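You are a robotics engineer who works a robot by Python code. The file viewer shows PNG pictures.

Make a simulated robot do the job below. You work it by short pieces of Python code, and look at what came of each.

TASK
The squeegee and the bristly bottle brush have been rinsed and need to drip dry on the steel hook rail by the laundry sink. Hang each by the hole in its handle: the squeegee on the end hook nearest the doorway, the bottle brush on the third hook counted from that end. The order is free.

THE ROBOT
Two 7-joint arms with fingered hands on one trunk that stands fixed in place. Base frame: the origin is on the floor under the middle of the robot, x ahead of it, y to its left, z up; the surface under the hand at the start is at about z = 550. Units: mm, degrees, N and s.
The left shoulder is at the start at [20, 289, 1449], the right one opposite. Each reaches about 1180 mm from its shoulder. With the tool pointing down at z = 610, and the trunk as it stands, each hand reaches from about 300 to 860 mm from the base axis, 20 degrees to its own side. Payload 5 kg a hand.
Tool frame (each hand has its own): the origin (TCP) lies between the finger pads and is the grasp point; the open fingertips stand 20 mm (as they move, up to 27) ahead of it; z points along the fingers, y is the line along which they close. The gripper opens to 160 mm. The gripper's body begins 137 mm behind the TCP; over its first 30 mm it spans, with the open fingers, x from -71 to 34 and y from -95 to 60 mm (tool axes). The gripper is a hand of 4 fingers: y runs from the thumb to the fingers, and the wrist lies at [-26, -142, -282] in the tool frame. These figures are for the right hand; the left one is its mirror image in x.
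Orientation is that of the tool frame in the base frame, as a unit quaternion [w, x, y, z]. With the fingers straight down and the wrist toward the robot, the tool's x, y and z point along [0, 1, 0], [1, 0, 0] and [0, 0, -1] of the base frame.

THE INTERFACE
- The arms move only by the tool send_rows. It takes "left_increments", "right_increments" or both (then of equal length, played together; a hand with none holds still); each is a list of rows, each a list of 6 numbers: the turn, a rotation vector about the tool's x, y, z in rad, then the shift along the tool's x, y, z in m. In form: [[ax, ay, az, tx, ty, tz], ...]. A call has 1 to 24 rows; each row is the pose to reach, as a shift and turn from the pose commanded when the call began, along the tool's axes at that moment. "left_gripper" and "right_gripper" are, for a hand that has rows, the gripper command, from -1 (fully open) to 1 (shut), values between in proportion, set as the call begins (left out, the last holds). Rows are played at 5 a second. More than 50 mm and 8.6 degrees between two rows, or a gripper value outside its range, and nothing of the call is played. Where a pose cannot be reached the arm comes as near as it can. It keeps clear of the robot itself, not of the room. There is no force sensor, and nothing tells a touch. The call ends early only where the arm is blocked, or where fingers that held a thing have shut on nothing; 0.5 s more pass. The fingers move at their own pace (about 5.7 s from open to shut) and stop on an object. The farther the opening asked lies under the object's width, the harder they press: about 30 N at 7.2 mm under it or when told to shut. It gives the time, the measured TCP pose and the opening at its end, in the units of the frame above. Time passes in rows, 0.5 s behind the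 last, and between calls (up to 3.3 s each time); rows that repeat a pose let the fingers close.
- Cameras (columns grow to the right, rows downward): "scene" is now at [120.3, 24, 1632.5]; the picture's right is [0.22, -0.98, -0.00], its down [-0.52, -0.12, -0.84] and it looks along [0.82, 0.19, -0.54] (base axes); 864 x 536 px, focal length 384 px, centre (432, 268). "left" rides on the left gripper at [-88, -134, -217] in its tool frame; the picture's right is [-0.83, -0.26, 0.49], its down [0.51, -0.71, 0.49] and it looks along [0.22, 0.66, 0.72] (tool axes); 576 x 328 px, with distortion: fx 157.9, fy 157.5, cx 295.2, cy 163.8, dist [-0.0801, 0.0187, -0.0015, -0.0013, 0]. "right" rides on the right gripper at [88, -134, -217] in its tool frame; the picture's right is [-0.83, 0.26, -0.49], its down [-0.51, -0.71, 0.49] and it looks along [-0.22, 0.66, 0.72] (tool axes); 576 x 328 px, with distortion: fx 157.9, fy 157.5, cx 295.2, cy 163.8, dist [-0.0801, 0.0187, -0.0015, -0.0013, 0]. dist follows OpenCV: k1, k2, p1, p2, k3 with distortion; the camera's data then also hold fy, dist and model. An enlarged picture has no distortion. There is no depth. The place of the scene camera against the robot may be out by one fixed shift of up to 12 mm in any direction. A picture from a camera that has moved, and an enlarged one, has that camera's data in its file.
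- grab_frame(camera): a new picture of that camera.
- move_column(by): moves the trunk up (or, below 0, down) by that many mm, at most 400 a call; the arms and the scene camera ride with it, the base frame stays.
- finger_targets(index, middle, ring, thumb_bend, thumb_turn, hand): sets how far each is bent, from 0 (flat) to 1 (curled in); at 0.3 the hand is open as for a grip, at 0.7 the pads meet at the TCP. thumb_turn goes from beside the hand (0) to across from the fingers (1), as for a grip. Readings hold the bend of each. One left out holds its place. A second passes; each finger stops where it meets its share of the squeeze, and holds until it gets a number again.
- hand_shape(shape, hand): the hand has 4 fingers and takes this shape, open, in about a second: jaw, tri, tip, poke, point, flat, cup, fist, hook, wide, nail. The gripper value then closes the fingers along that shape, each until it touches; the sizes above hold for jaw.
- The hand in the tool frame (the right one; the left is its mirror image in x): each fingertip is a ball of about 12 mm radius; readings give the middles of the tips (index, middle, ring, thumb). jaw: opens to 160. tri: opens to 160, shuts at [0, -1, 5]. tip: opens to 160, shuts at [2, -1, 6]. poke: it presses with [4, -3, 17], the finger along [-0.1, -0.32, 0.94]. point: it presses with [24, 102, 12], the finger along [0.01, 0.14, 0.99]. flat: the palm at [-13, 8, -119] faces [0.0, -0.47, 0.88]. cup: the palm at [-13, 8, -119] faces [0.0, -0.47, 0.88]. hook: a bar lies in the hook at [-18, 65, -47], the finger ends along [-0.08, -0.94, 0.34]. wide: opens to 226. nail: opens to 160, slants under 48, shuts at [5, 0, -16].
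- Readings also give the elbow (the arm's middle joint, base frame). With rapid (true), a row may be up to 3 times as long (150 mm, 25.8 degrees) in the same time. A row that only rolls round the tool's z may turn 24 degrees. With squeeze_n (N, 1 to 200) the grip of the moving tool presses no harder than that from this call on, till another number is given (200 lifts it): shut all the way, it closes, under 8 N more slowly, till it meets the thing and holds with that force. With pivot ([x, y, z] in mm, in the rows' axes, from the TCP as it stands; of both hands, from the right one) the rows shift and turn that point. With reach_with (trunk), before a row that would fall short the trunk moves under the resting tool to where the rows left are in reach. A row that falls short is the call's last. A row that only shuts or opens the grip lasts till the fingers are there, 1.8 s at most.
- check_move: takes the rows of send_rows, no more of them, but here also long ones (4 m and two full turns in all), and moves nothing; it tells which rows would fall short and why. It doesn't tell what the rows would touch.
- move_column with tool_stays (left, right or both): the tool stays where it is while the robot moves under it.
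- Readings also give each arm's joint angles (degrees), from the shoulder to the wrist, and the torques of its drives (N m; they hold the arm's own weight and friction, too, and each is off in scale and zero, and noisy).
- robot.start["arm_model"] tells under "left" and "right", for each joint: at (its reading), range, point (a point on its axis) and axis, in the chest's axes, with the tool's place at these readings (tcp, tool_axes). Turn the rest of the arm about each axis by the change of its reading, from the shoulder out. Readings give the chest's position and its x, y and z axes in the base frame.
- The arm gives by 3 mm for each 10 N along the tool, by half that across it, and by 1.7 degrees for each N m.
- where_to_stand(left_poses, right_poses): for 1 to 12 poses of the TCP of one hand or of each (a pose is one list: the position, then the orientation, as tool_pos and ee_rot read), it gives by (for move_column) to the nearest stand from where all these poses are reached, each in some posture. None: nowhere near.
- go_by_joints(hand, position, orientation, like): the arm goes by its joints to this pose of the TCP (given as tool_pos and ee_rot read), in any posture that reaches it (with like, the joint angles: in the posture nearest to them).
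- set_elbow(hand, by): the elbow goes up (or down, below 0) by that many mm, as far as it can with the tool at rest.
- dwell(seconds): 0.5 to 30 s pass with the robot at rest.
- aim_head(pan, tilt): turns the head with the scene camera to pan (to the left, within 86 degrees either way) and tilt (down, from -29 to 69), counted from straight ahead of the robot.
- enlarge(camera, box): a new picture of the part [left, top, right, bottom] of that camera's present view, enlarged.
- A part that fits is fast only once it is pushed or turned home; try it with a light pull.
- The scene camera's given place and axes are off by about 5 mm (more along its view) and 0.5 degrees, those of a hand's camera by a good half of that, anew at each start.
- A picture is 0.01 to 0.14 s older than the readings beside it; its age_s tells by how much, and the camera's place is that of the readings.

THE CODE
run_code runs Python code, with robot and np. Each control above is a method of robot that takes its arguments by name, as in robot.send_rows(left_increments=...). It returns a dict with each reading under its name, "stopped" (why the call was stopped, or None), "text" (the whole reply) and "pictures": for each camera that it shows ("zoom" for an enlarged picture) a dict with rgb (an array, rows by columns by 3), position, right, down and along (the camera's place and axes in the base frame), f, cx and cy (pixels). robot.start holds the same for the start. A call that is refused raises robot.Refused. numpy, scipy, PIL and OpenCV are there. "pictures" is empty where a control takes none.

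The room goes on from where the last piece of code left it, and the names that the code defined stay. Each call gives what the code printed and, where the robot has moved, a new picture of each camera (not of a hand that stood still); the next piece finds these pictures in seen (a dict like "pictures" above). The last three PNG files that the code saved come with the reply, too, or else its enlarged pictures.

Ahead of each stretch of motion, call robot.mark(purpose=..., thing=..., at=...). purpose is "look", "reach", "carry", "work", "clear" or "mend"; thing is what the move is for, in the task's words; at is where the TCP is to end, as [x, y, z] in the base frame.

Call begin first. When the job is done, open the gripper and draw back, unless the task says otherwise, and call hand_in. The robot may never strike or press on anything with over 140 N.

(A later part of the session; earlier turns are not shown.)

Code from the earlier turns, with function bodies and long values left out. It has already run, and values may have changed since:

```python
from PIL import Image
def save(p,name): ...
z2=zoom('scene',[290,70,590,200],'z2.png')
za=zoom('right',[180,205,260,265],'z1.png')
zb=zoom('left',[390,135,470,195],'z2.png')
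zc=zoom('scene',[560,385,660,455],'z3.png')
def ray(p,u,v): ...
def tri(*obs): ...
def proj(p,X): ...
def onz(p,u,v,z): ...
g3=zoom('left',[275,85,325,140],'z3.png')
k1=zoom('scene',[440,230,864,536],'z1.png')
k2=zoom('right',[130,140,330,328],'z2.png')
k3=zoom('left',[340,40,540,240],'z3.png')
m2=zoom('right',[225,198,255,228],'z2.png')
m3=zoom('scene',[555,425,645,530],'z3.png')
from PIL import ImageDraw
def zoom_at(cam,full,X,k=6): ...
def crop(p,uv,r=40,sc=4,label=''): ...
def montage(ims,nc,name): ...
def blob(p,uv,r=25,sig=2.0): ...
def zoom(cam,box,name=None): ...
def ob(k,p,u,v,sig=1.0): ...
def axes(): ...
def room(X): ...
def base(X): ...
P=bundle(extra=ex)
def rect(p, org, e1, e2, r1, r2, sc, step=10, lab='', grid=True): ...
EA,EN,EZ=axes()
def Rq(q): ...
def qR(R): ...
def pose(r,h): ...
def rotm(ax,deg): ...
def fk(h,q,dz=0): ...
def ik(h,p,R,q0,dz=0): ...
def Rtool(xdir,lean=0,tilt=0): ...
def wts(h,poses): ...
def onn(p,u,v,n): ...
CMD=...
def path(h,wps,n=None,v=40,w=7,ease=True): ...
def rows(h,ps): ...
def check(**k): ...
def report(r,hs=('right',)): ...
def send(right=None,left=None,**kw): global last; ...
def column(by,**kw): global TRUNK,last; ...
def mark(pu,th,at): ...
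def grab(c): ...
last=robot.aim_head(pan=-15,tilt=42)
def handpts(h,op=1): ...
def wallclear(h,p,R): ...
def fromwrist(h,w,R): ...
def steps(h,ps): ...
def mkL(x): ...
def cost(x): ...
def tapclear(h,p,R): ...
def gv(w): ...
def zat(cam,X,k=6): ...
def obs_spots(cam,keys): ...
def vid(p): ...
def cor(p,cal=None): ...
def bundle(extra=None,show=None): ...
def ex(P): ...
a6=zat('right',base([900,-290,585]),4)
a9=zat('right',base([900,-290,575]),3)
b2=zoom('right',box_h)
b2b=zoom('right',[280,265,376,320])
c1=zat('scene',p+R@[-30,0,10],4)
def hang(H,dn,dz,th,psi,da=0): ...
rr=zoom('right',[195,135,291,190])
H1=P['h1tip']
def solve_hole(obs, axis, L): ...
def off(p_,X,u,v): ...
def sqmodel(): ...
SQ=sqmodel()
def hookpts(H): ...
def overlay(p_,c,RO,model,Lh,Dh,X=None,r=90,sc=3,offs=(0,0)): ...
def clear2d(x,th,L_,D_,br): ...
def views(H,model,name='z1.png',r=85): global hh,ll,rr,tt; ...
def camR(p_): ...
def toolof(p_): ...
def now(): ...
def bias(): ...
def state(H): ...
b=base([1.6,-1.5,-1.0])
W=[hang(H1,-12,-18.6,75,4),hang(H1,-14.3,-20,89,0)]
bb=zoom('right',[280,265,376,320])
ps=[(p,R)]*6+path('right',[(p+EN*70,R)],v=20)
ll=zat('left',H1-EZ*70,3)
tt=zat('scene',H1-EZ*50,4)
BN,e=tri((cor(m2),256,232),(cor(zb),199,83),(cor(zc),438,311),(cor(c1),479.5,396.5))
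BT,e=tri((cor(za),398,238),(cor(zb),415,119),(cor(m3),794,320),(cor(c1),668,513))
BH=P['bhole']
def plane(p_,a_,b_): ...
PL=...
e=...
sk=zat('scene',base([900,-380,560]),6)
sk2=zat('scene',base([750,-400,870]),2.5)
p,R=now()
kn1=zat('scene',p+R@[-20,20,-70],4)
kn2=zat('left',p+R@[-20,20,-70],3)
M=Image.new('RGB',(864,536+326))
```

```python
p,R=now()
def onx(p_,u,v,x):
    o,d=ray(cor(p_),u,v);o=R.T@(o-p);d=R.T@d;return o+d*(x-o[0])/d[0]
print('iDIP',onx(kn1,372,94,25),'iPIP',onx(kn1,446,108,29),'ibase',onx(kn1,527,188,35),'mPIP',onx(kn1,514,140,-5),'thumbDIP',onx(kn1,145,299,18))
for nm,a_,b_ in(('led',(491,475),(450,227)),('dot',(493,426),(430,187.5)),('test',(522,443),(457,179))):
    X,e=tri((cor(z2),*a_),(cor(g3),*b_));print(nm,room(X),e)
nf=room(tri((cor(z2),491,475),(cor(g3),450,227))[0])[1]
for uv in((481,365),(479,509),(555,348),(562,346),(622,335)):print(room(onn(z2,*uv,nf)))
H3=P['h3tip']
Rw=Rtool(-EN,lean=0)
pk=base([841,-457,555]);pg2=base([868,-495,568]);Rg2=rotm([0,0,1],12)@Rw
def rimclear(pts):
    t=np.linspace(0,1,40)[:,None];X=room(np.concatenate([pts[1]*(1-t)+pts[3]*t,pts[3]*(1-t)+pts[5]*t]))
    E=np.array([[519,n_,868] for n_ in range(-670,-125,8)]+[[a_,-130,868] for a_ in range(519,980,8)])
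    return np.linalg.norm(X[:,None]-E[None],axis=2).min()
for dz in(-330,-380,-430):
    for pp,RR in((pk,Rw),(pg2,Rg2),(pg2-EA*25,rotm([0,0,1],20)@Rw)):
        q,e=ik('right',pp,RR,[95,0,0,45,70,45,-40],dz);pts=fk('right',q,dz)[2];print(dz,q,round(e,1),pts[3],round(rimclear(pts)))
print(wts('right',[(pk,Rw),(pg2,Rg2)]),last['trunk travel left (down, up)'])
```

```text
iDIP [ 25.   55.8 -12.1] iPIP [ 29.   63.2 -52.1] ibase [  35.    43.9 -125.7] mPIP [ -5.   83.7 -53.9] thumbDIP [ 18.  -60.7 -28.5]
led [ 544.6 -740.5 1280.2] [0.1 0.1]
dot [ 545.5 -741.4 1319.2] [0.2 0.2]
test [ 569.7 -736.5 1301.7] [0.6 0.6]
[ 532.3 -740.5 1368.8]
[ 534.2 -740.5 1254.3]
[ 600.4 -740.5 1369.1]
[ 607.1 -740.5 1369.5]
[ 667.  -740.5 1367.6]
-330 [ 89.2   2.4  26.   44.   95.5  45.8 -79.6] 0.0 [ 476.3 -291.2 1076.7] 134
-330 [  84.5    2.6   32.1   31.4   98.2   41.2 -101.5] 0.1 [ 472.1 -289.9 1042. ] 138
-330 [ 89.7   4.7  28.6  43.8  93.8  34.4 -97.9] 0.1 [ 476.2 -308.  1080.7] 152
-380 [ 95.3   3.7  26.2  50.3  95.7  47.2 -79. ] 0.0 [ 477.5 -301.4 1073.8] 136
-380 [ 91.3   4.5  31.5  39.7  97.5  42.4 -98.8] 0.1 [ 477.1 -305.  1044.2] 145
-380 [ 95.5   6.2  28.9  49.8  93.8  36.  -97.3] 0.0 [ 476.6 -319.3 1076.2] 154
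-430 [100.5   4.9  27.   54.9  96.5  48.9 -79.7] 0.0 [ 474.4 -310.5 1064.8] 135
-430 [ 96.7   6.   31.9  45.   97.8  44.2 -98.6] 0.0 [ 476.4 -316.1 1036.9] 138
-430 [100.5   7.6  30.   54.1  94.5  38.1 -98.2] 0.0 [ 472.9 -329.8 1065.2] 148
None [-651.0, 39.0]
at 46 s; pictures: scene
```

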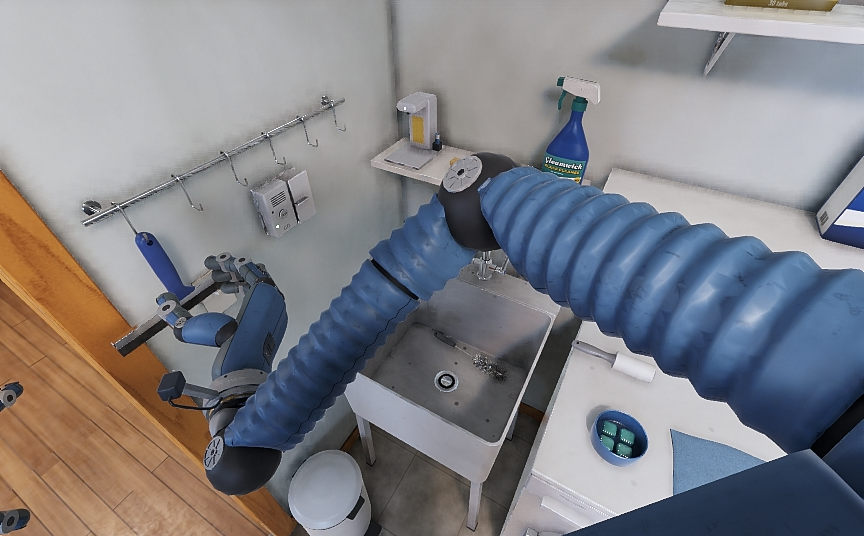

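```python
pA=base([715,-420,1300])
ps=path('right',[(base([470,-520,1325]),Rtool(-EN,lean=50)),(pA,Rw)],n=18)
print(steps('right',ps),[round(wallclear('right',*x)) for x in ps])
print([round(tapclear('right',pA-EZ*d,Rw)) for d in range(0,600,40)])
up=EZ*580
check(right=ps+[(pk+EZ*50+up,Rw),(pk+up,Rw),(pg2+up,Rg2)])
q=last['right_joint angles']
for p_,R_ in ps[1::3]+[ps[-1]]:
    q,e=ik('right',p_,R_,q,200);print(p_,q,round(e,1),fk('right',q,200)[2][3])
```

```text
(np.float64(31.030975837806434), np.float64(5.624282380783487)) [108, 121, 138, 154, 170, 185, 200, 215, 228, 242, 254, 266, 277, 264, 250, 236, 227, 222]
[106, 78, 55, 38, 30, 19, 16, 18, 24, 52, 62, 85, 114, 133, 158]
every row is in reach
right fingertips at the last pose, as now bent (base frame): [[1005.0, -279.0, 1142.0], [988.0, -305.0, 1143.0], [973.0, -329.0, 1148.0], [925.0, -240.0, 1145.0]]
[ 663.1  215.7 1352.8] [ 85.2  -7.4  53.9 100.8  -0.3 101.8  31.3] 0.0 [ 466.  -202.6 1586.6]
[ 678.5  125.7 1337.8] [ 93.7   4.2  54.9 113.2  11.9  93.2  22. ] 0.0 [ 477.7 -292.4 1652.6]
[ 699.2   38.4 1325.4] [102.1  13.9  54.7 117.5  26.6  81.2   8. ] 0.0 [ 464.6 -368.  1716.5]
[ 726.1  -46.2 1315.3] [108.7  20.   53.5 113.8  44.1  71.4 -12.8] 0.0 [ 443.  -414.5 1762.2]
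[ 761.  -128.7 1306.6] [111.1  21.9  52.7 103.   61.6  69.  -38.8] 0.0 [ 433.8 -428.8 1777.1]
[ 797.7 -199.8 1300.6] [109.5  19.9  52.3  88.3  73.4  72.7 -62.3] 0.0 [ 441.6 -414.4 1767.1]
[ 802.6 -208.6 1300. ] [109.1  19.4  52.1  86.1  74.6  73.3 -65.1] 0.0 [ 443.4 -410.5 1764.9]
at 46 s; pictures: scene
```

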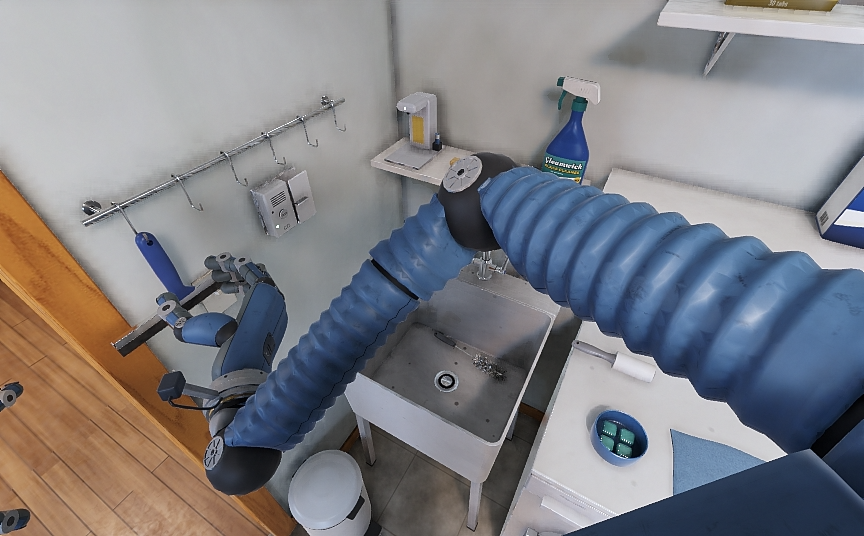

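```python
pA=base([700,-440,1285])
ps=path('right',[(base([465,-530,1320]),Rtool(-EN,lean=50)),(pA,Rw)],n=17)
mark('reach','bottle brush',pk)
r=send(right=ps)
if not r['stopped']:
    column(-400)
    d1=zat('right',BH+EN*50,5);save(d1,'z1.png')
```

```text
t 49.4 stopped None chest [8.5, 4.4, 1647.6]
right [ 805.6 -186.  1286.6] room [ 701.17 -438.12 1286.6 ] err [-0.5  -2.15  1.6 ] [0.12 0.3  0.28]
  w 61.6 [0.54, 0.54, 0.54, 0.54, 1.0] [[10.2, 43.6, 6.8], [-19.4, 43.1, 6.2], [-48.7, 43.6, 1.2], [0.5, -44.4, 4.3]]
  q [110.2, 14.7, 47.6, 83.7, 78.3, 69.4, -63.6] tau [50.72, 1.63, 17.29, -10.3, -3.5, 1.65, -0.1] elbow [442.6, -378.4, 1776.5]
t 54.6 stopped None chest [7.2, 3.2, 1247.9]
left [506.9 526.9 825.7] room [ -14.14 -731.01  825.7 ] err [-2.32 -2.1   5.25] [ 0.05 -0.2   0.1 ]
  w 159.9 [0.3, 0.3, 0.3, 0.3, 0.97] [[-11.1, 92.2, 5.2], [19.5, 92.2, 5.9], [48.1, 92.2, 0.0], [-0.1, -93.8, 3.1]]
  q [134.2, 141.9, 24.1, 127.3, 2.4, 10.4, -138.4] tau [2.26, -17.19, 17.52, 16.43, -0.32, -4.24, 0.51] elbow [-203.5, 576.2, 987.2]
right [ 804.5 -184.7  888. ] room [ 699.47 -438.26  888.  ] err [-1.6  -0.85  3.  ] [-0.06 -0.15  0.18]
  w 61.6 [0.54, 0.54, 0.54, 0.54, 1.0] [[10.2, 43.6, 6.8], [-19.4, 43.1, 6.2], [-48.7, 43.6, 1.2], [-0.1, -45.0, 5.4]]
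  q [110.1, 14.7, 47.7, 83.8, 77.7, 69.5, -63.2] tau [50.4, 2.18, 17.55, -10.99, -3.55, 1.63, -0.09] elbow [440.7, -377.5, 1377.6]
at 55 s; pictures: scene, right, left, z1.png
```

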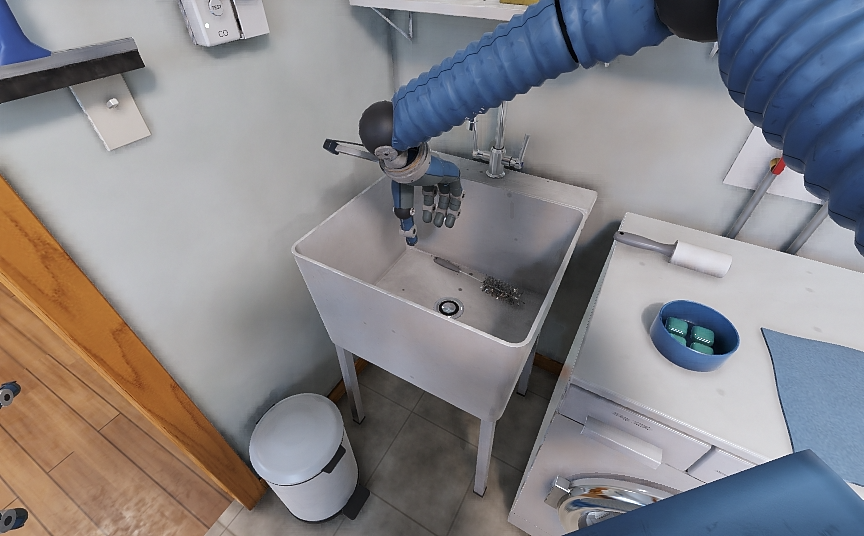

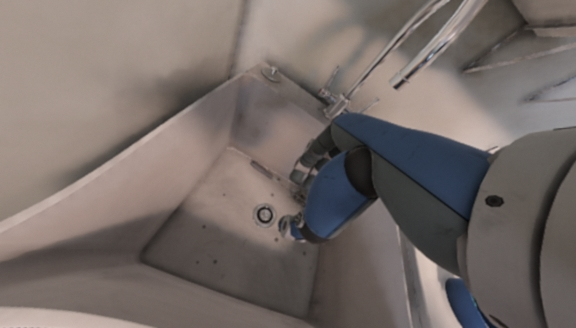

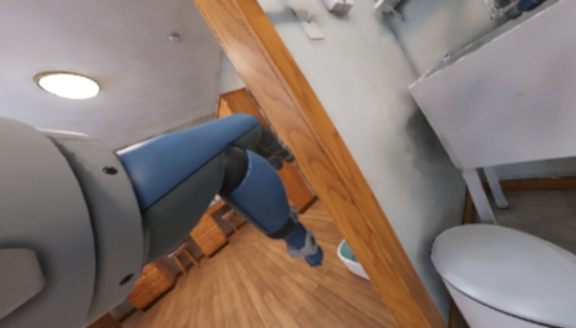

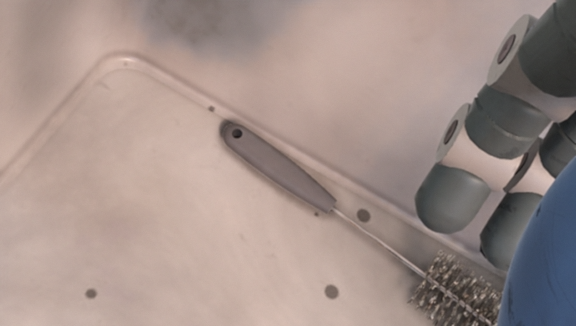

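```python
ims=obs_spots('right',['spot1','spot2','spot4','spot5','spot6'])+obs_spots('scene',['spot1','spot2','spot4'])
d1=zat('right',BH,6);d1s=zat('scene',BH,6)
column(-170)
ims+=obs_spots('right',['spot4','spot5','spot6','spot7'])
d2=zat('right',BH,6)
r=robot.hand_shape(shape='wide',hand='right');last=r;report(r)
montage(ims,6,'z1.png')
montage([crop(p_,proj(cor(p_),BH)[0],r=25,sc=6,label=str(proj(cor(p_),BH)[0])) for p_ in(d1,d1s,d2)],3,'z2.png')
p,R=now();kn3=zat('scene',p+R@[-20,40,-70],4);save(kn3,'z3.png')
```

```text
right spot1 [-0.3  2. ]
right spot2 [-0.6  2.5]
right spot4 [-0.9  3. ]
right spot5 [-2.   3.4]
right spot6 [-1.2  4.2]
scene spot1 [-0.7 -1.3]
scene spot2 [-1.1 -0.8]
scene spot4 [-1.3 -0.4]
t 57.4 stopped None chest [5.8, 3.4, 1078.6]
left [506.6 528.4 653.8] room [ -15.41 -731.86  653.8 ] err [-2.62 -0.6   3.35] [-0.03  0.08  0.08]
  w 159.9 [0.3, 0.3, 0.3, 0.3, 0.97] [[-11.1, 92.2, 5.2], [19.5, 92.2, 5.9], [48.1, 92.2, 0.0], [-0.1, -93.8, 3.1]]
  q [134.4, 141.9, 24.0, 127.0, 2.4, 10.3, -138.4] tau [2.21, -17.55, 17.73, 15.9, -0.32, -4.43, 0.67] elbow [-201.8, 577.9, 819.1]
right [ 805.5 -185.5  717.8] room [ 700.74 -438.41  717.8 ] err [-0.6  -1.65  2.8 ] [-0.06 -0.15  0.18]
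  w 61.6 [0.54, 0.54, 0.54, 0.54, 1.0] [[10.2, 43.6, 6.8], [-19.4, 43.1, 6.2], [-48.7, 43.6, 1.2], [-0.1, -45.0, 5.4]]
  q [109.9, 14.6, 47.7, 83.3, 77.8, 69.4, -63.4] tau [50.39, 1.5, 17.33, -11.08, -3.61, 1.64, -0.01] elbow [441.9, -375.7, 1204.7]
right spot4 [0.  1.9]
right spot5 [-0.7  3.1]
right spot6 [-0.7  4.6]
right spot7 [-1.3  4.2]
t 58.3 stopped None chest [5.8, 3.4, 1078.4]
right [ 805.3 -185.6  717.4] room [ 700.67 -438.19  717.4 ] err [-0.8  -1.75  2.4 ] [-0.12 -0.3   0.28]
  w 224.3 [0.18, 0.22, 0.19, 0.0, 1.0] [[11.2, 122.8, -20.2], [-20.2, 117.7, -15.6], [-48.0, 118.6, -20.7], [-1.5, -126.2, -20.4]]
  q [109.9, 14.5, 47.6, 83.5, 77.6, 69.4, -63.1] tau [50.01, 1.67, 17.21, -10.97, -3.7, 1.87, -0.12] elbow [439.7, -376.6, 1207.0]
at 58 s; pictures: scene, right, left, z1.png, z2.png, z3.png
```

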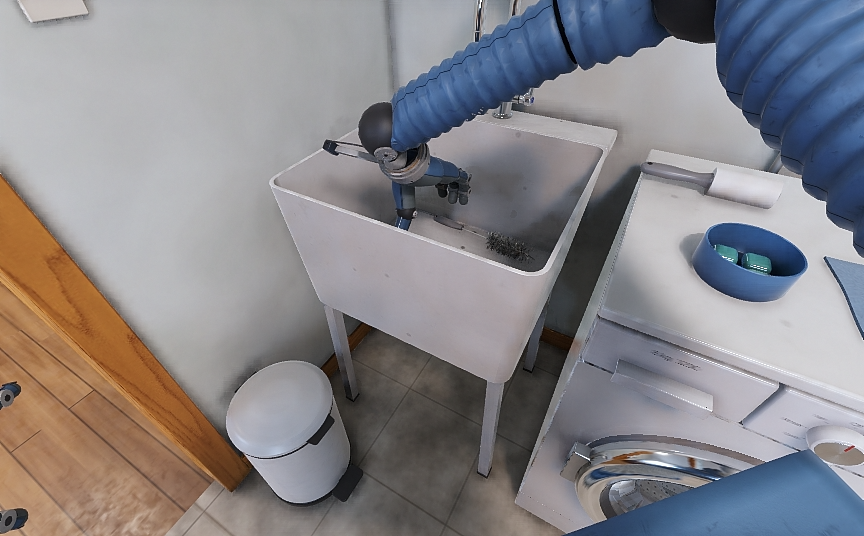

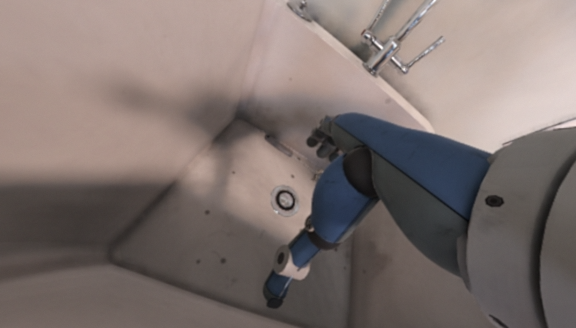

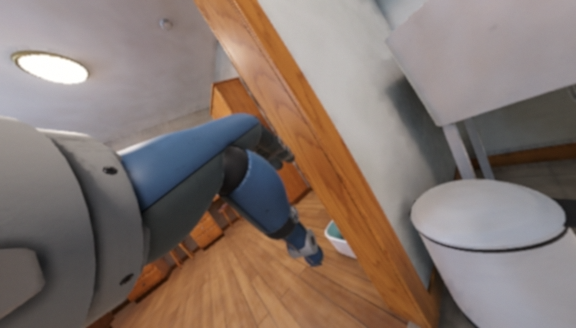

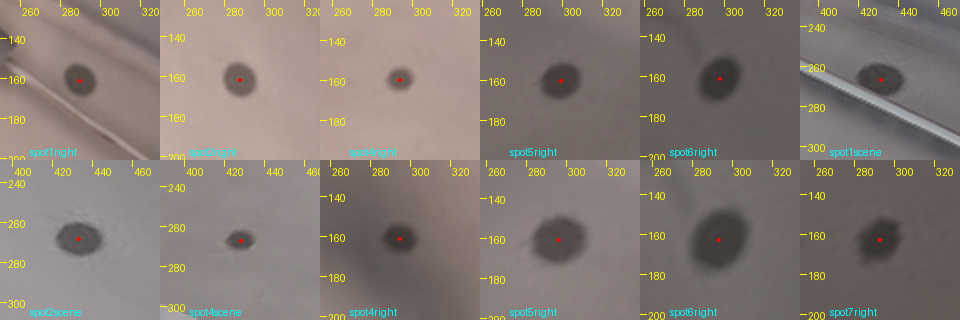

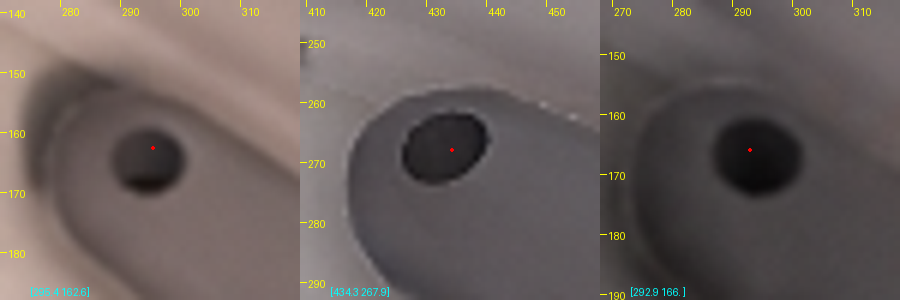

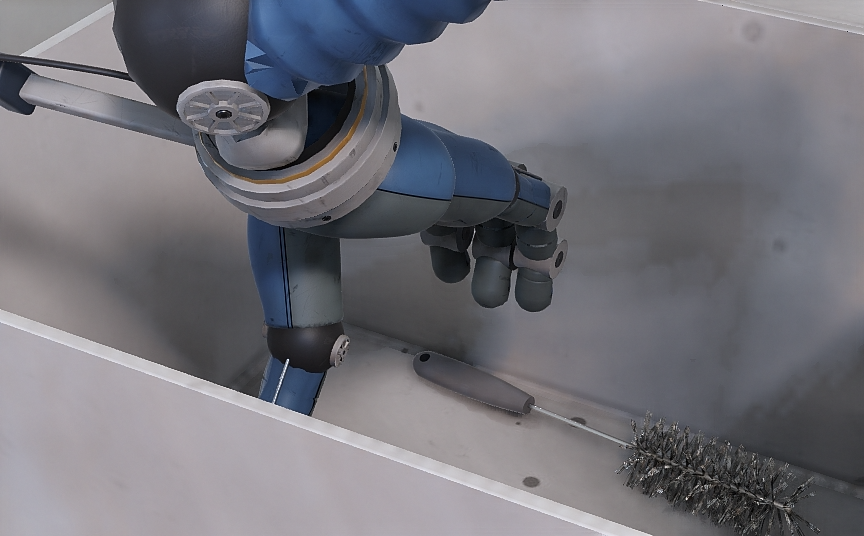

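```python
ob('bhole',d1,294.8,165,.4);ob('bhole',d1s,433.1,267.6,.4);ob('bhole',d2,294.2,167.1,.4)
bundle(ex,show=['h3','spot1','bhole'])
BH=P['bhole'];H3=P['h3tip'];H1=P['h1tip']
p,R=now()
kn4=zat('right',p+R@[0,110,-50],6);kn5=zat('scene',p+R@[-20,110,-50],6)
def marks(p_,Xs,sc=2):
    im=Image.fromarray(p_['rgb']);im=im.resize((im.width*sc,im.height*sc),Image.BICUBIC);d=ImageDraw.Draw(im)
    q=cor(p_)
    for X in Xs:
        v=X-q['position'];v/=np.linalg.norm(v);e1=np.cross(v,EZ);e1/=np.linalg.norm(e1);e2=np.cross(v,e1);t=np.linspace(0,6.3,30)[:,None]
        d.line([tuple(x) for x in proj(q,X+12*(np.cos(t)*e1+np.sin(t)*e2))*sc],fill='lime')
    return im
tips=p+np.array(last['right_fingertips'])@R.T
marks(kn4,tips).save('z1.png');marks(kn5,tips,1).save('z2.png')
d3=zat('right',BH+EN*45,6)
montage([rect(x,[0,0,z_],EN,EA,(-570,-400),(990,905),5,step=10,lab=str(z_)) for x,z_ in((d3,549.5),(m2,549.5),(d3,562),(m2,562))],2,'z3.png')
```

```text
scene [-0.58  0.78  4.21 -0.22  0.18  0.61]
right [-0.12 -0.24  4.46  0.1  -0.24 -0.07]
left [-3.14  1.9  -0.86 -0.16 -0.11 -0.17]
shift [ 3.41  4.68 -3.22]
view rms [0.11 0.17 0.12 0.04 0.03 0.03] cost 26.01906709072618
bhole [1043.5 -289.3  566.5] room [ 942.5 -533.3  566.5] sd [0.8 0.7 1.8] res [0.1 0.1 0.3 0.1 0.2 0.2]
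h3tip [ 847.2  155.1 1441.9] room [ 489.3 -708.7 1441.9] sd [0.6 0.6 1.5] res [0.5 0.4 0.4 0.1 0.1 0.2]
spot1 [ 955.5 -381.6  549.4] room [ 945.5 -405.8  549.4] sd [0.6 0.6 1.7] res [0.4 0.4 0.2 0.3 0.1 0.1 0.4]
at 58 s; pictures: z1.png, z2.png, z3.png
```

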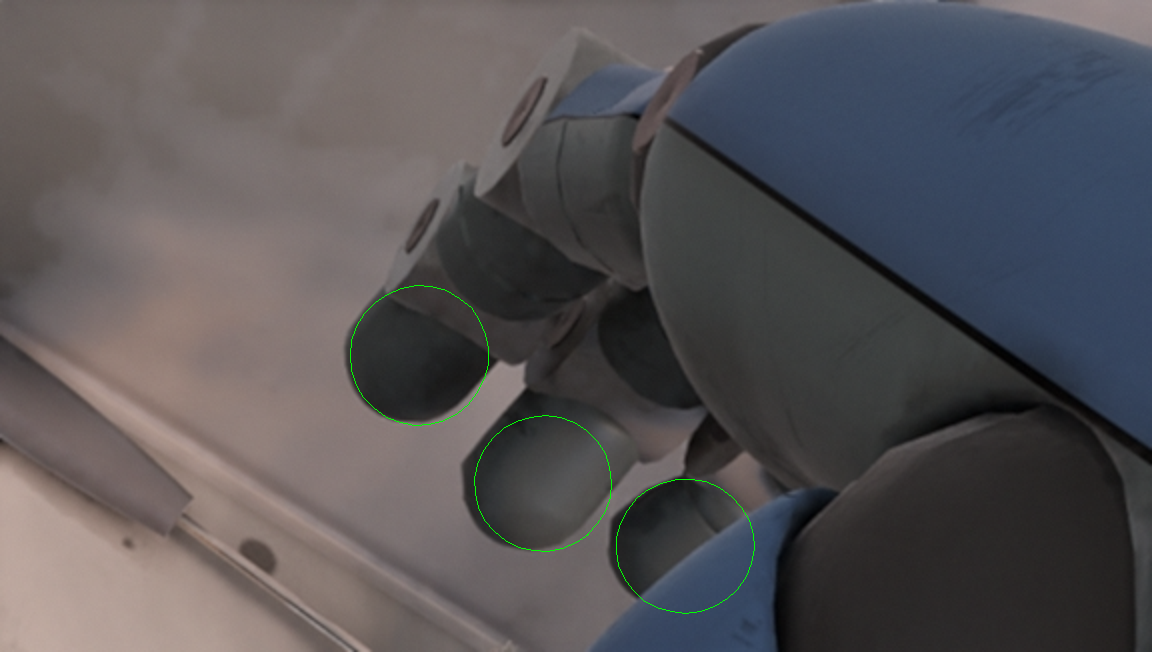

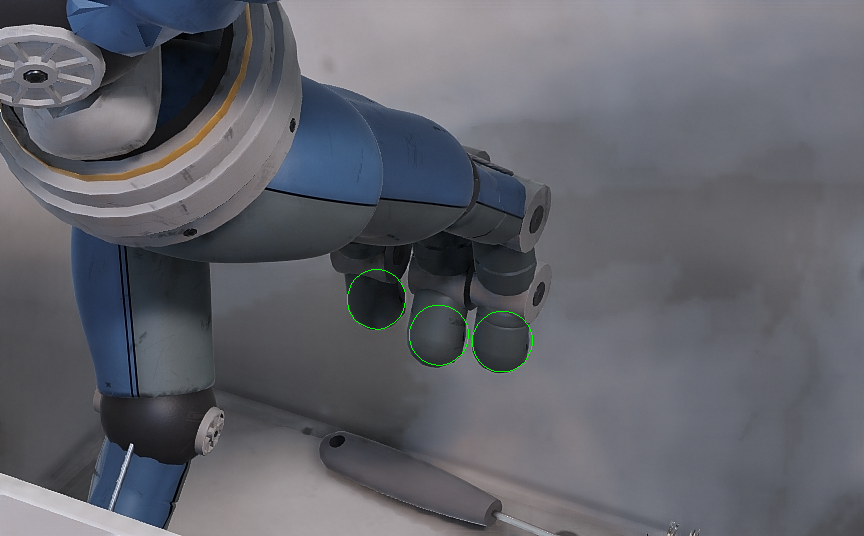

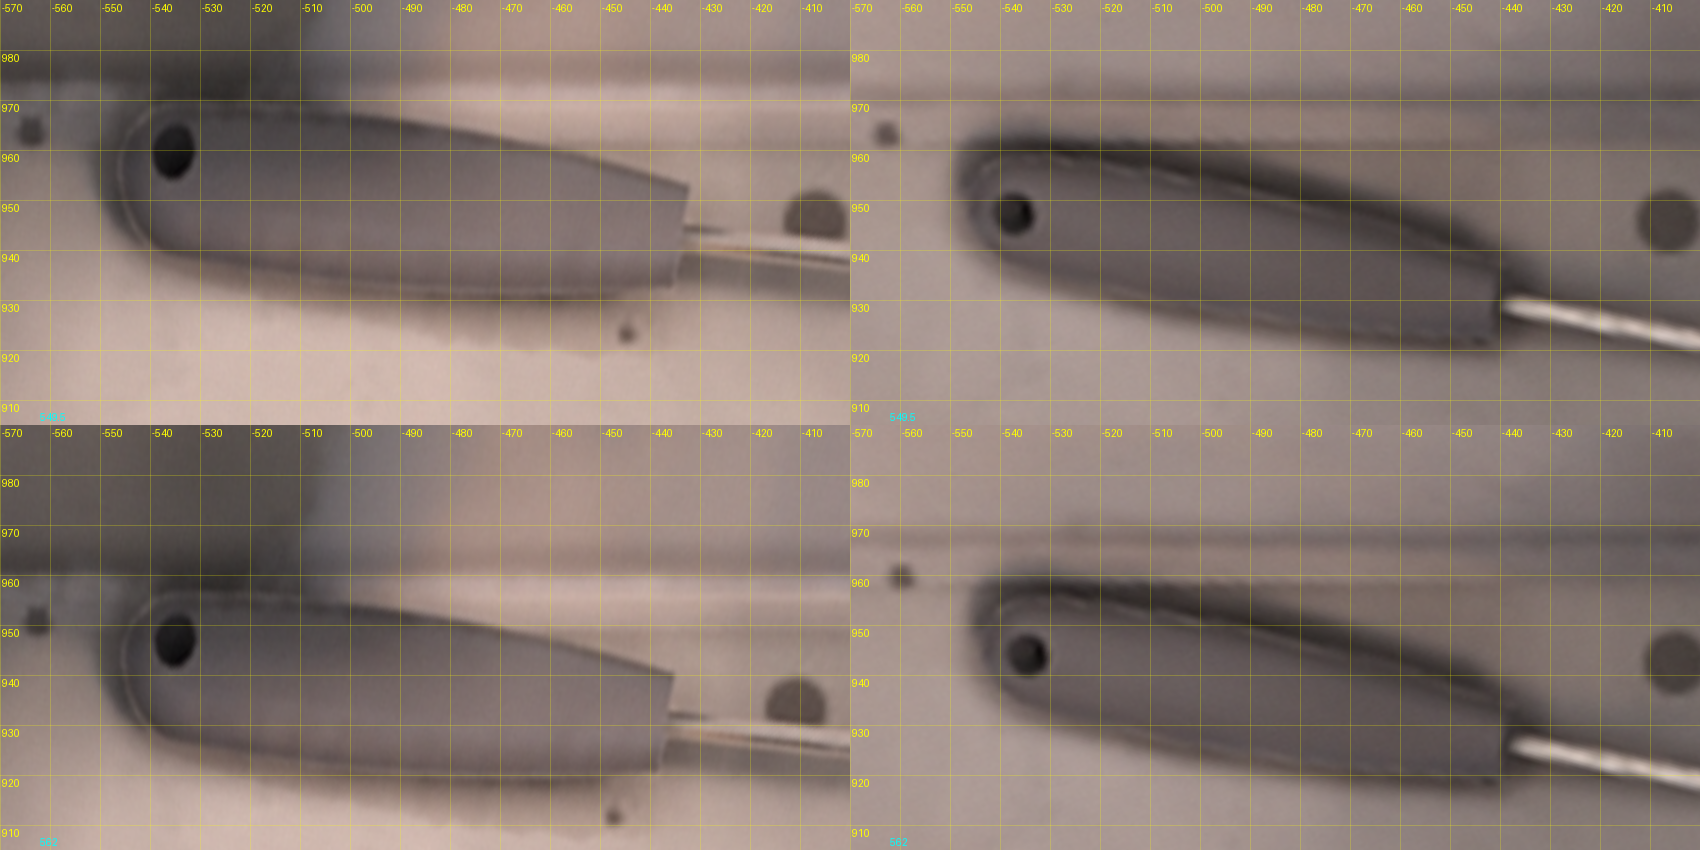

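```python
def onsph(p_,u,v,C,r_,near=True):
    o,d=ray(cor(p_),u,v);o=R.T@(o-p);d=R.T@d;bq=(o-C)@d;disc=bq*bq-((o-C)@(o-C)-r_*r_)
    return [o+d*(-bq+sg*np.sqrt(max(disc,0))) for sg in(-1,1)]
print('iDIP',onx(kn4,211,113,25.5),onx(kn4,211,113,26.5),'iPIP',onx(kn4,262.5,55,29.5),onx(kn4,262.5,55,30.5))
print('iPIP by link',onsph(kn4,262.5,55,np.array([35,43.9,-125.7]),75.5))
print('iDIP by link',onsph(kn4,211,113,np.array([24,122.8,-20.2]),25))
print('mDIP',onx(kn4,282.5,162.5,-6),onsph(kn4,282.5,162.5,np.array([-6,117.7,-15.6]),25))
print('rPIP',onx(kn5,537,218,-72),'rDIP',onx(kn5,539,293,-64))
```

```text
iDIP [ 25.5 125.6 -40.6] [ 26.5 121.4 -43.4] iPIP [ 29.5 108.5 -78.3] [ 30.5 104.4 -80.6]
iPIP by link [array([  61. ,  -21.7, -152.6]), array([ 30.5, 104.3, -80.7])]
iDIP by link [array([ 27. , 119.4, -44.8]), array([ 20.4, 146.8, -26.2])]
mDIP [ -6.  129.8 -37.4] [array([ -5.9, 129.7, -37.5]), array([ -7.3, 133.4, -35. ])]
rPIP [-72.   88.4 -97.8] rDIP [-64.  114.5 -50. ]
at 58 s; pictures: none, as the robot has not moved
```

```python
r=robot.finger_targets(index=0.2,middle=0.2,ring=0.2,hand='right');last=r;report(r)
p,R=now()
kn4=zat('right',p+R@[0,110,-50],6);kn5=zat('scene',p+R@[-20,110,-50],6)
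tips=p+np.array(last['right_fingertips'])@R.T
marks(kn4,tips).save('z1.png');marks(kn5,tips,1).save('z2.png')
```

```text
t 60.5 stopped None chest [5.9, 3.4, 1078.4]
right [ 805.4 -184.5  716.1] room [ 699.97 -439.04  716.1 ] err [-0.7  -0.65  1.1 ] [ 0.15 -0.06  0.18]
  w 214.9 [0.28, 0.22, 0.21, 0.0, 1.0] [[13.0, 100.4, -0.8], [-19.3, 114.8, 1.5], [-51.1, 113.6, -7.5], [-0.2, -126.5, -20.9]]
  q [109.8, 14.4, 47.7, 83.3, 77.7, 69.4, -63.3] tau [50.5, 1.76, 17.5, -10.56, -3.7, 1.74, -0.02] elbow [441.4, -377.9, 1211.8]
at 61 s; pictures: scene, right, z1.png, z2.png
```

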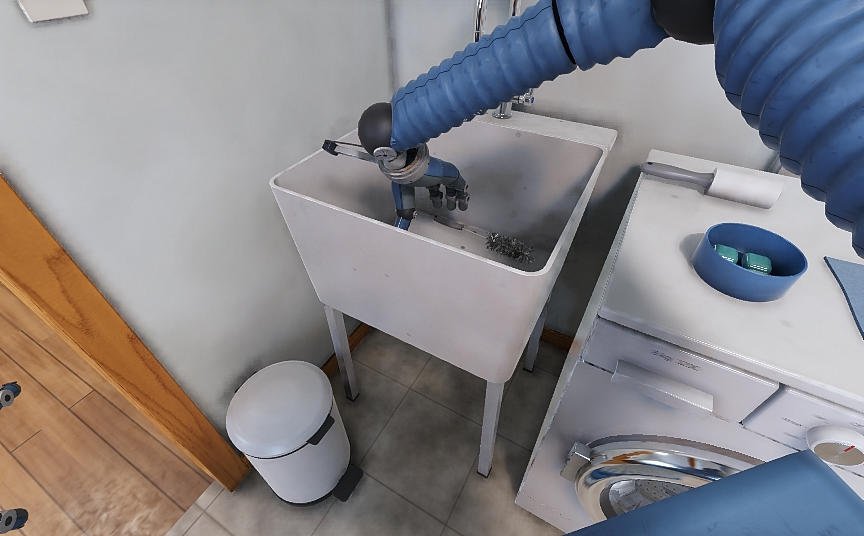

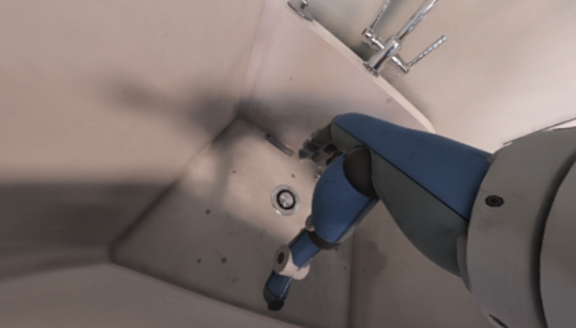

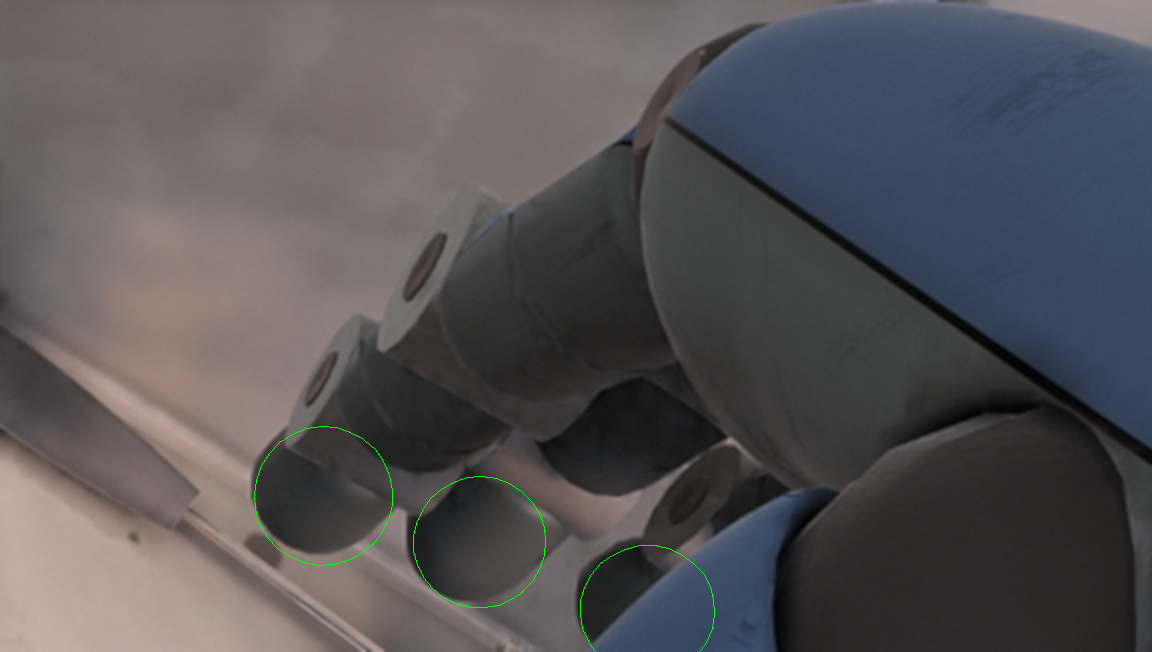

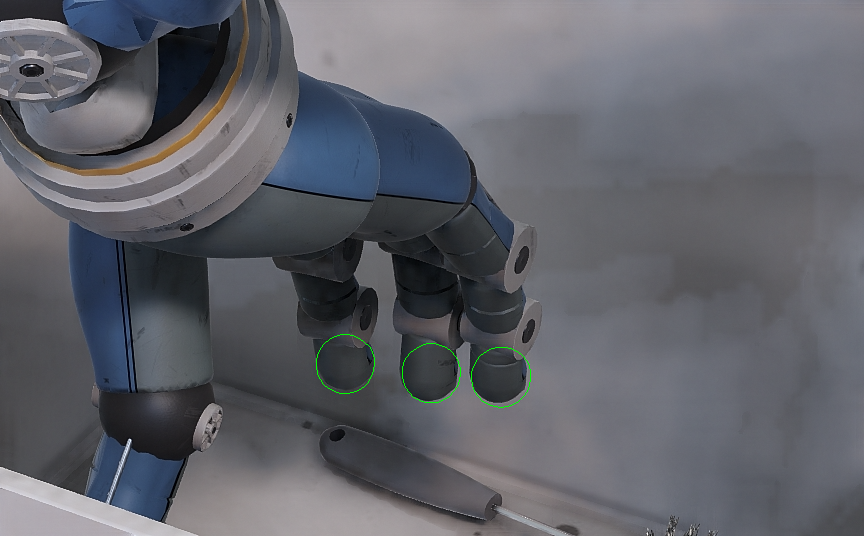

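```python
rc=robot.check_move(right_increments=[[0,0,0,0,0,0]]);print(rc['text']);print([k for k in rc])
def tipsnow():
    rc=robot.check_move(right_increments=[[0,0,0,0,0,0]])
    k=[k for k in rc if 'fingertips' in k][0];p_,R_=CMD['right'];return (np.array(rc[k])-p_)@R_
print(tipsnow())
print('iDIP',onx(kn4,161,189,26.5),'iPIP',onx(kn4,212.5,133,30.3))
for a_,b_ in(((161,243),(345,362)),((238,268),(430,373))):
    X,e=tri((cor(kn4),*a_),(cor(kn5),*b_));print(R.T@(X-p),e)
```

```text
every row is in reach
right fingertips at the last pose, as now bent (base frame): [[886.0, -248.0, 717.0], [873.0, -280.0, 714.0], [850.0, -302.0, 724.0], [715.0, -95.0, 737.0]]
['stopped', 'text', 'every row is in reach', 'right fingertips at the last pose, as now bent (base frame)', 'pictures']
[[  11.1  101.9   -2. ]
 [ -20.7  115.3    1. ]
 [ -52.5  114.6   -9. ]
 [  -1.6 -127.2  -22. ]]
iDIP [ 26.5 103.6 -20.1] iPIP [ 30.3  88.2 -60.7]
[ 13.9 102.   -0.9] [0.2 0.2]
[-18.4 115.8   1.9] [0.3 0.3]
at 61 s; pictures: scene
```

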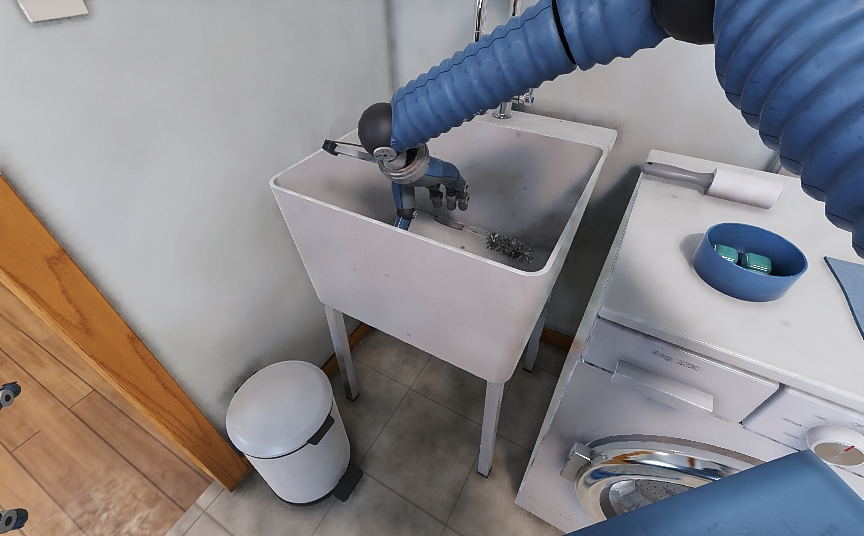

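```python
r=robot.finger_targets(index=0.16,middle=0.235,ring=0.235,hand='right');last=r;report(r)
p,R=now()
kn4=zat('right',p+R@[0,110,-50],6);kn5=zat('scene',p+R@[-20,110,-50],6)
tips=p+np.array(last['right_fingertips'])@R.T
marks(kn4,tips).save('z1.png');marks(kn5,tips,1).save('z2.png')
```

```text
t 61.6 stopped None chest [5.9, 3.4, 1078.4]
right [ 805.4 -184.6  716.2] room [ 700.04 -438.97  716.2 ] err [-0.7  -0.75  1.2 ] [ 0.15 -0.06  0.18]
  w 236.5 [0.15, 0.23, 0.23, 0.0, 1.0] [[15.0, 124.6, -10.7], [-19.2, 111.5, 2.8], [-49.7, 108.3, -5.4], [-0.2, -126.5, -20.9]]
  q [109.8, 14.5, 47.7, 83.3, 77.7, 69.4, -63.3] tau [50.54, 2.17, 17.21, -10.84, -3.68, 1.76, -0.06] elbow [441.4, -377.9, 1211.8]
at 62 s; pictures: scene, right, z1.png, z2.png
```

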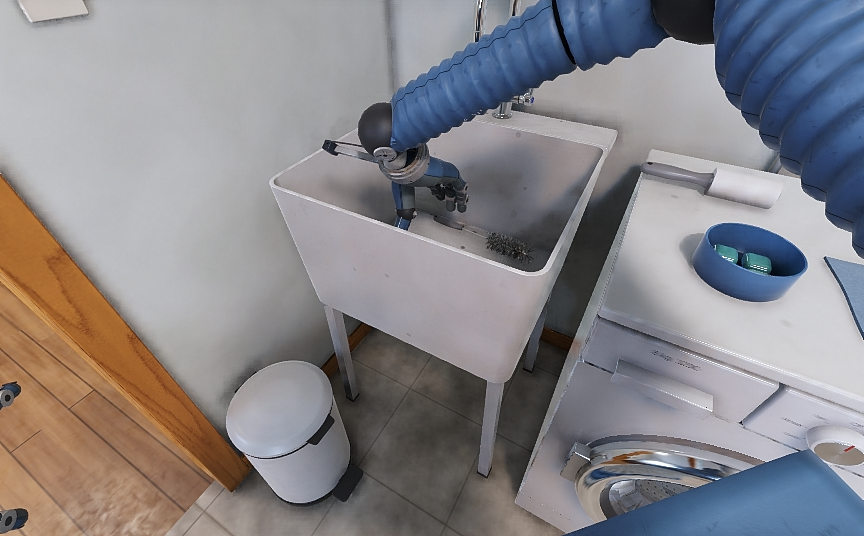

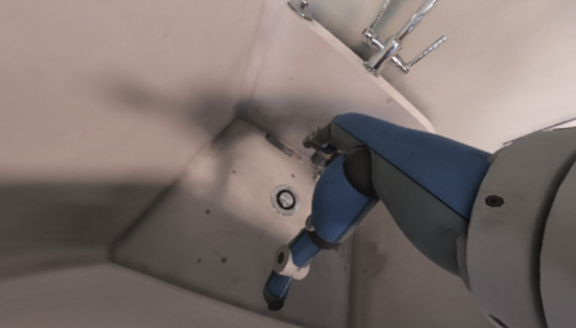

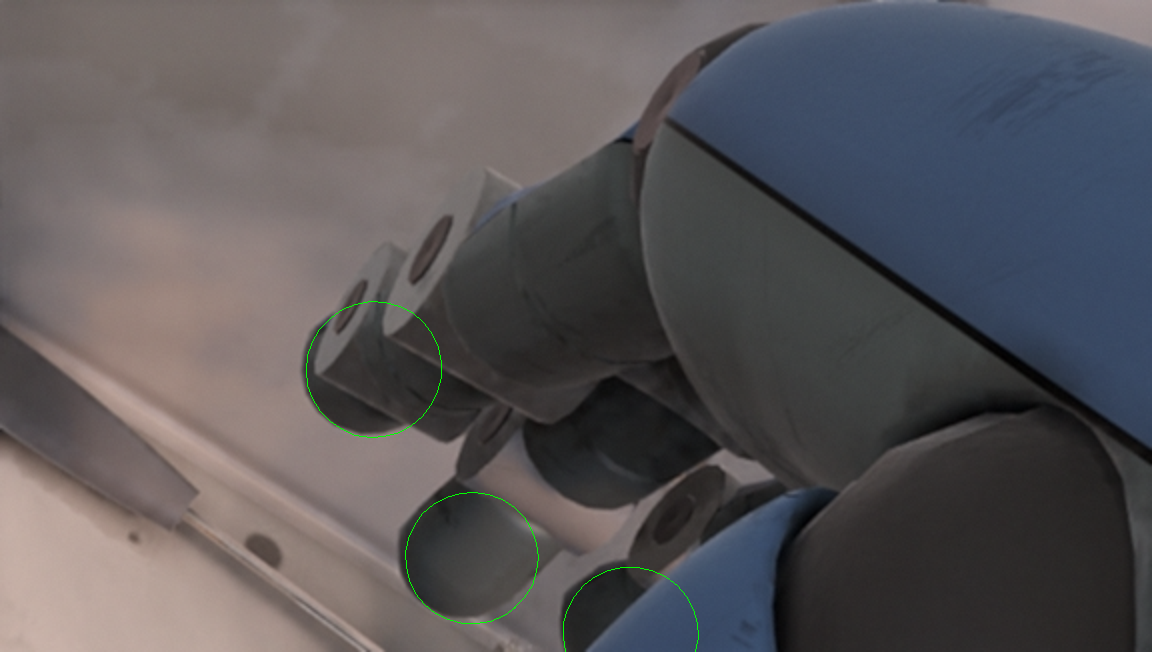

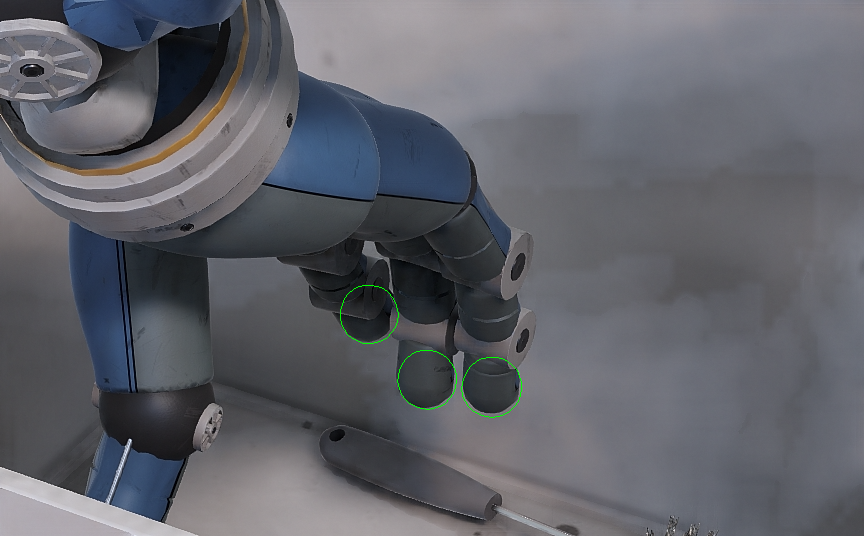

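```python
TIPS=np.array(last['right_fingertips'])
def rake(a_,n_,zmid,yaw,lean=-7):
    R_=rotm([0,0,1],yaw)@Rtool(-EN,lean=lean);T=TIPS@R_.T
    p_=base([a_,n_,0])-T[0];p_[2]=zmid-T[1,2]
    return p_,R_
for w in(rake(955.5,-472,563,11),rake(898,-474,563,28)):
    print(room(w[0]),room(w[0]+TIPS@w[1].T).ravel(),'wrist',room(w[0]+w[1]@[-26,-142,-282]),'cam',room(w[0]+w[1]@[88,-134,-217]))
    q,e=ik('right',*w,last['right_joint angles'],-370);pts=fk('right',q,-370)[2];print(q,e,pts[3],rimclear(pts))
b=bias()
w0=rake(935,-470,625,9);w1=rake(953,-472,587,11)
ps=path('right',[(w0[0]+b,w0[1]),(w1[0]+b,w1[1])],v=25)
print([round(tapclear('right',*x)) for x in ps])
rc=check(right=ps+[rake(955.5,-472,563,11),rake(898,-474,563,28)])
if rc['text'].startswith('every row'):
    mark('reach','bottle brush',rake(955.5,-472,563,11)[0])
    r=send(right=ps)
    p,R=now();tips=p+np.array(last['right_fingertips'])@R.T;print(room(tips))
    kn4=zat('right',tips[0],5);kn5=zat('scene',tips[0],6)
    marks(kn4,tips).save('z1.png');marks(kn5,tips,1).save('z2.png')
```

```text
[ 836.3 -432.3  563.4] [ 955.5 -472.   572.2  949.4 -434.6  563.   951.9 -405.2  574.9  711.7 -410.5  584.2] wrist [ 695.3 -413.6  846.5] cam [ 683.  -518.5  768.1]
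[ 92.2  12.5  44.   55.8  75.5  54.8 -88.6] 0.021880855787079392 [ 471.8 -361.  1066.1] 137.37160526789478
[ 795.6 -401.2  563.4] [ 898.  -474.   572.2  903.1 -436.4  563.   914.1 -409.1  574.9  682.8 -343.9  584.2] wrist [ 666.2 -342.1  846.5] cam [ 623.9 -438.8  768.1]
[ 99.1  19.3  38.7  75.6  63.6  45.1 -85.7] 0.010008592202912026 [ 457.4 -415.3 1114.8] 121.87139105348055
[184, 179, 176, 177, 173, 168, 166, 169, 175, 178]
every row is in reach
right fingertips at the last pose, as now bent (base frame): [[969.0, -301.0, 573.0], [946.0, -331.0, 564.0], [935.0, -359.0, 575.0], [724.0, -241.0, 585.0]]
t 64.2 stopped None chest [6.3, 3.1, 1078.4]
right [ 896.  -282.7  589.8] room [ 833.47 -433.67  589.8 ] err [-1.01  0.86  2.83] [-0.05  0.25 -0.06]
  w 238.1 [0.15, 0.23, 0.23, 0.0, 1.0] [[15.0, 125.0, -11.5], [-18.8, 112.1, 2.9], [-49.7, 108.3, -5.4], [-0.2, -126.5, -20.9]]
  q [94.3, 12.6, 44.2, 56.7, 76.7, 55.9, -89.5] tau [56.34, 1.92, 13.39, -12.37, -3.53, 0.63, 0.03] elbow [460.8, -360.5, 1087.5]
[[ 951.3 -473.6  599.4]
 [ 945.3 -436.5  589.4]
 [ 947.2 -406.7  601.5]
 [ 707.  -412.4  610.9]]
at 64 s; pictures: scene, right, z1.png, z2.png
```

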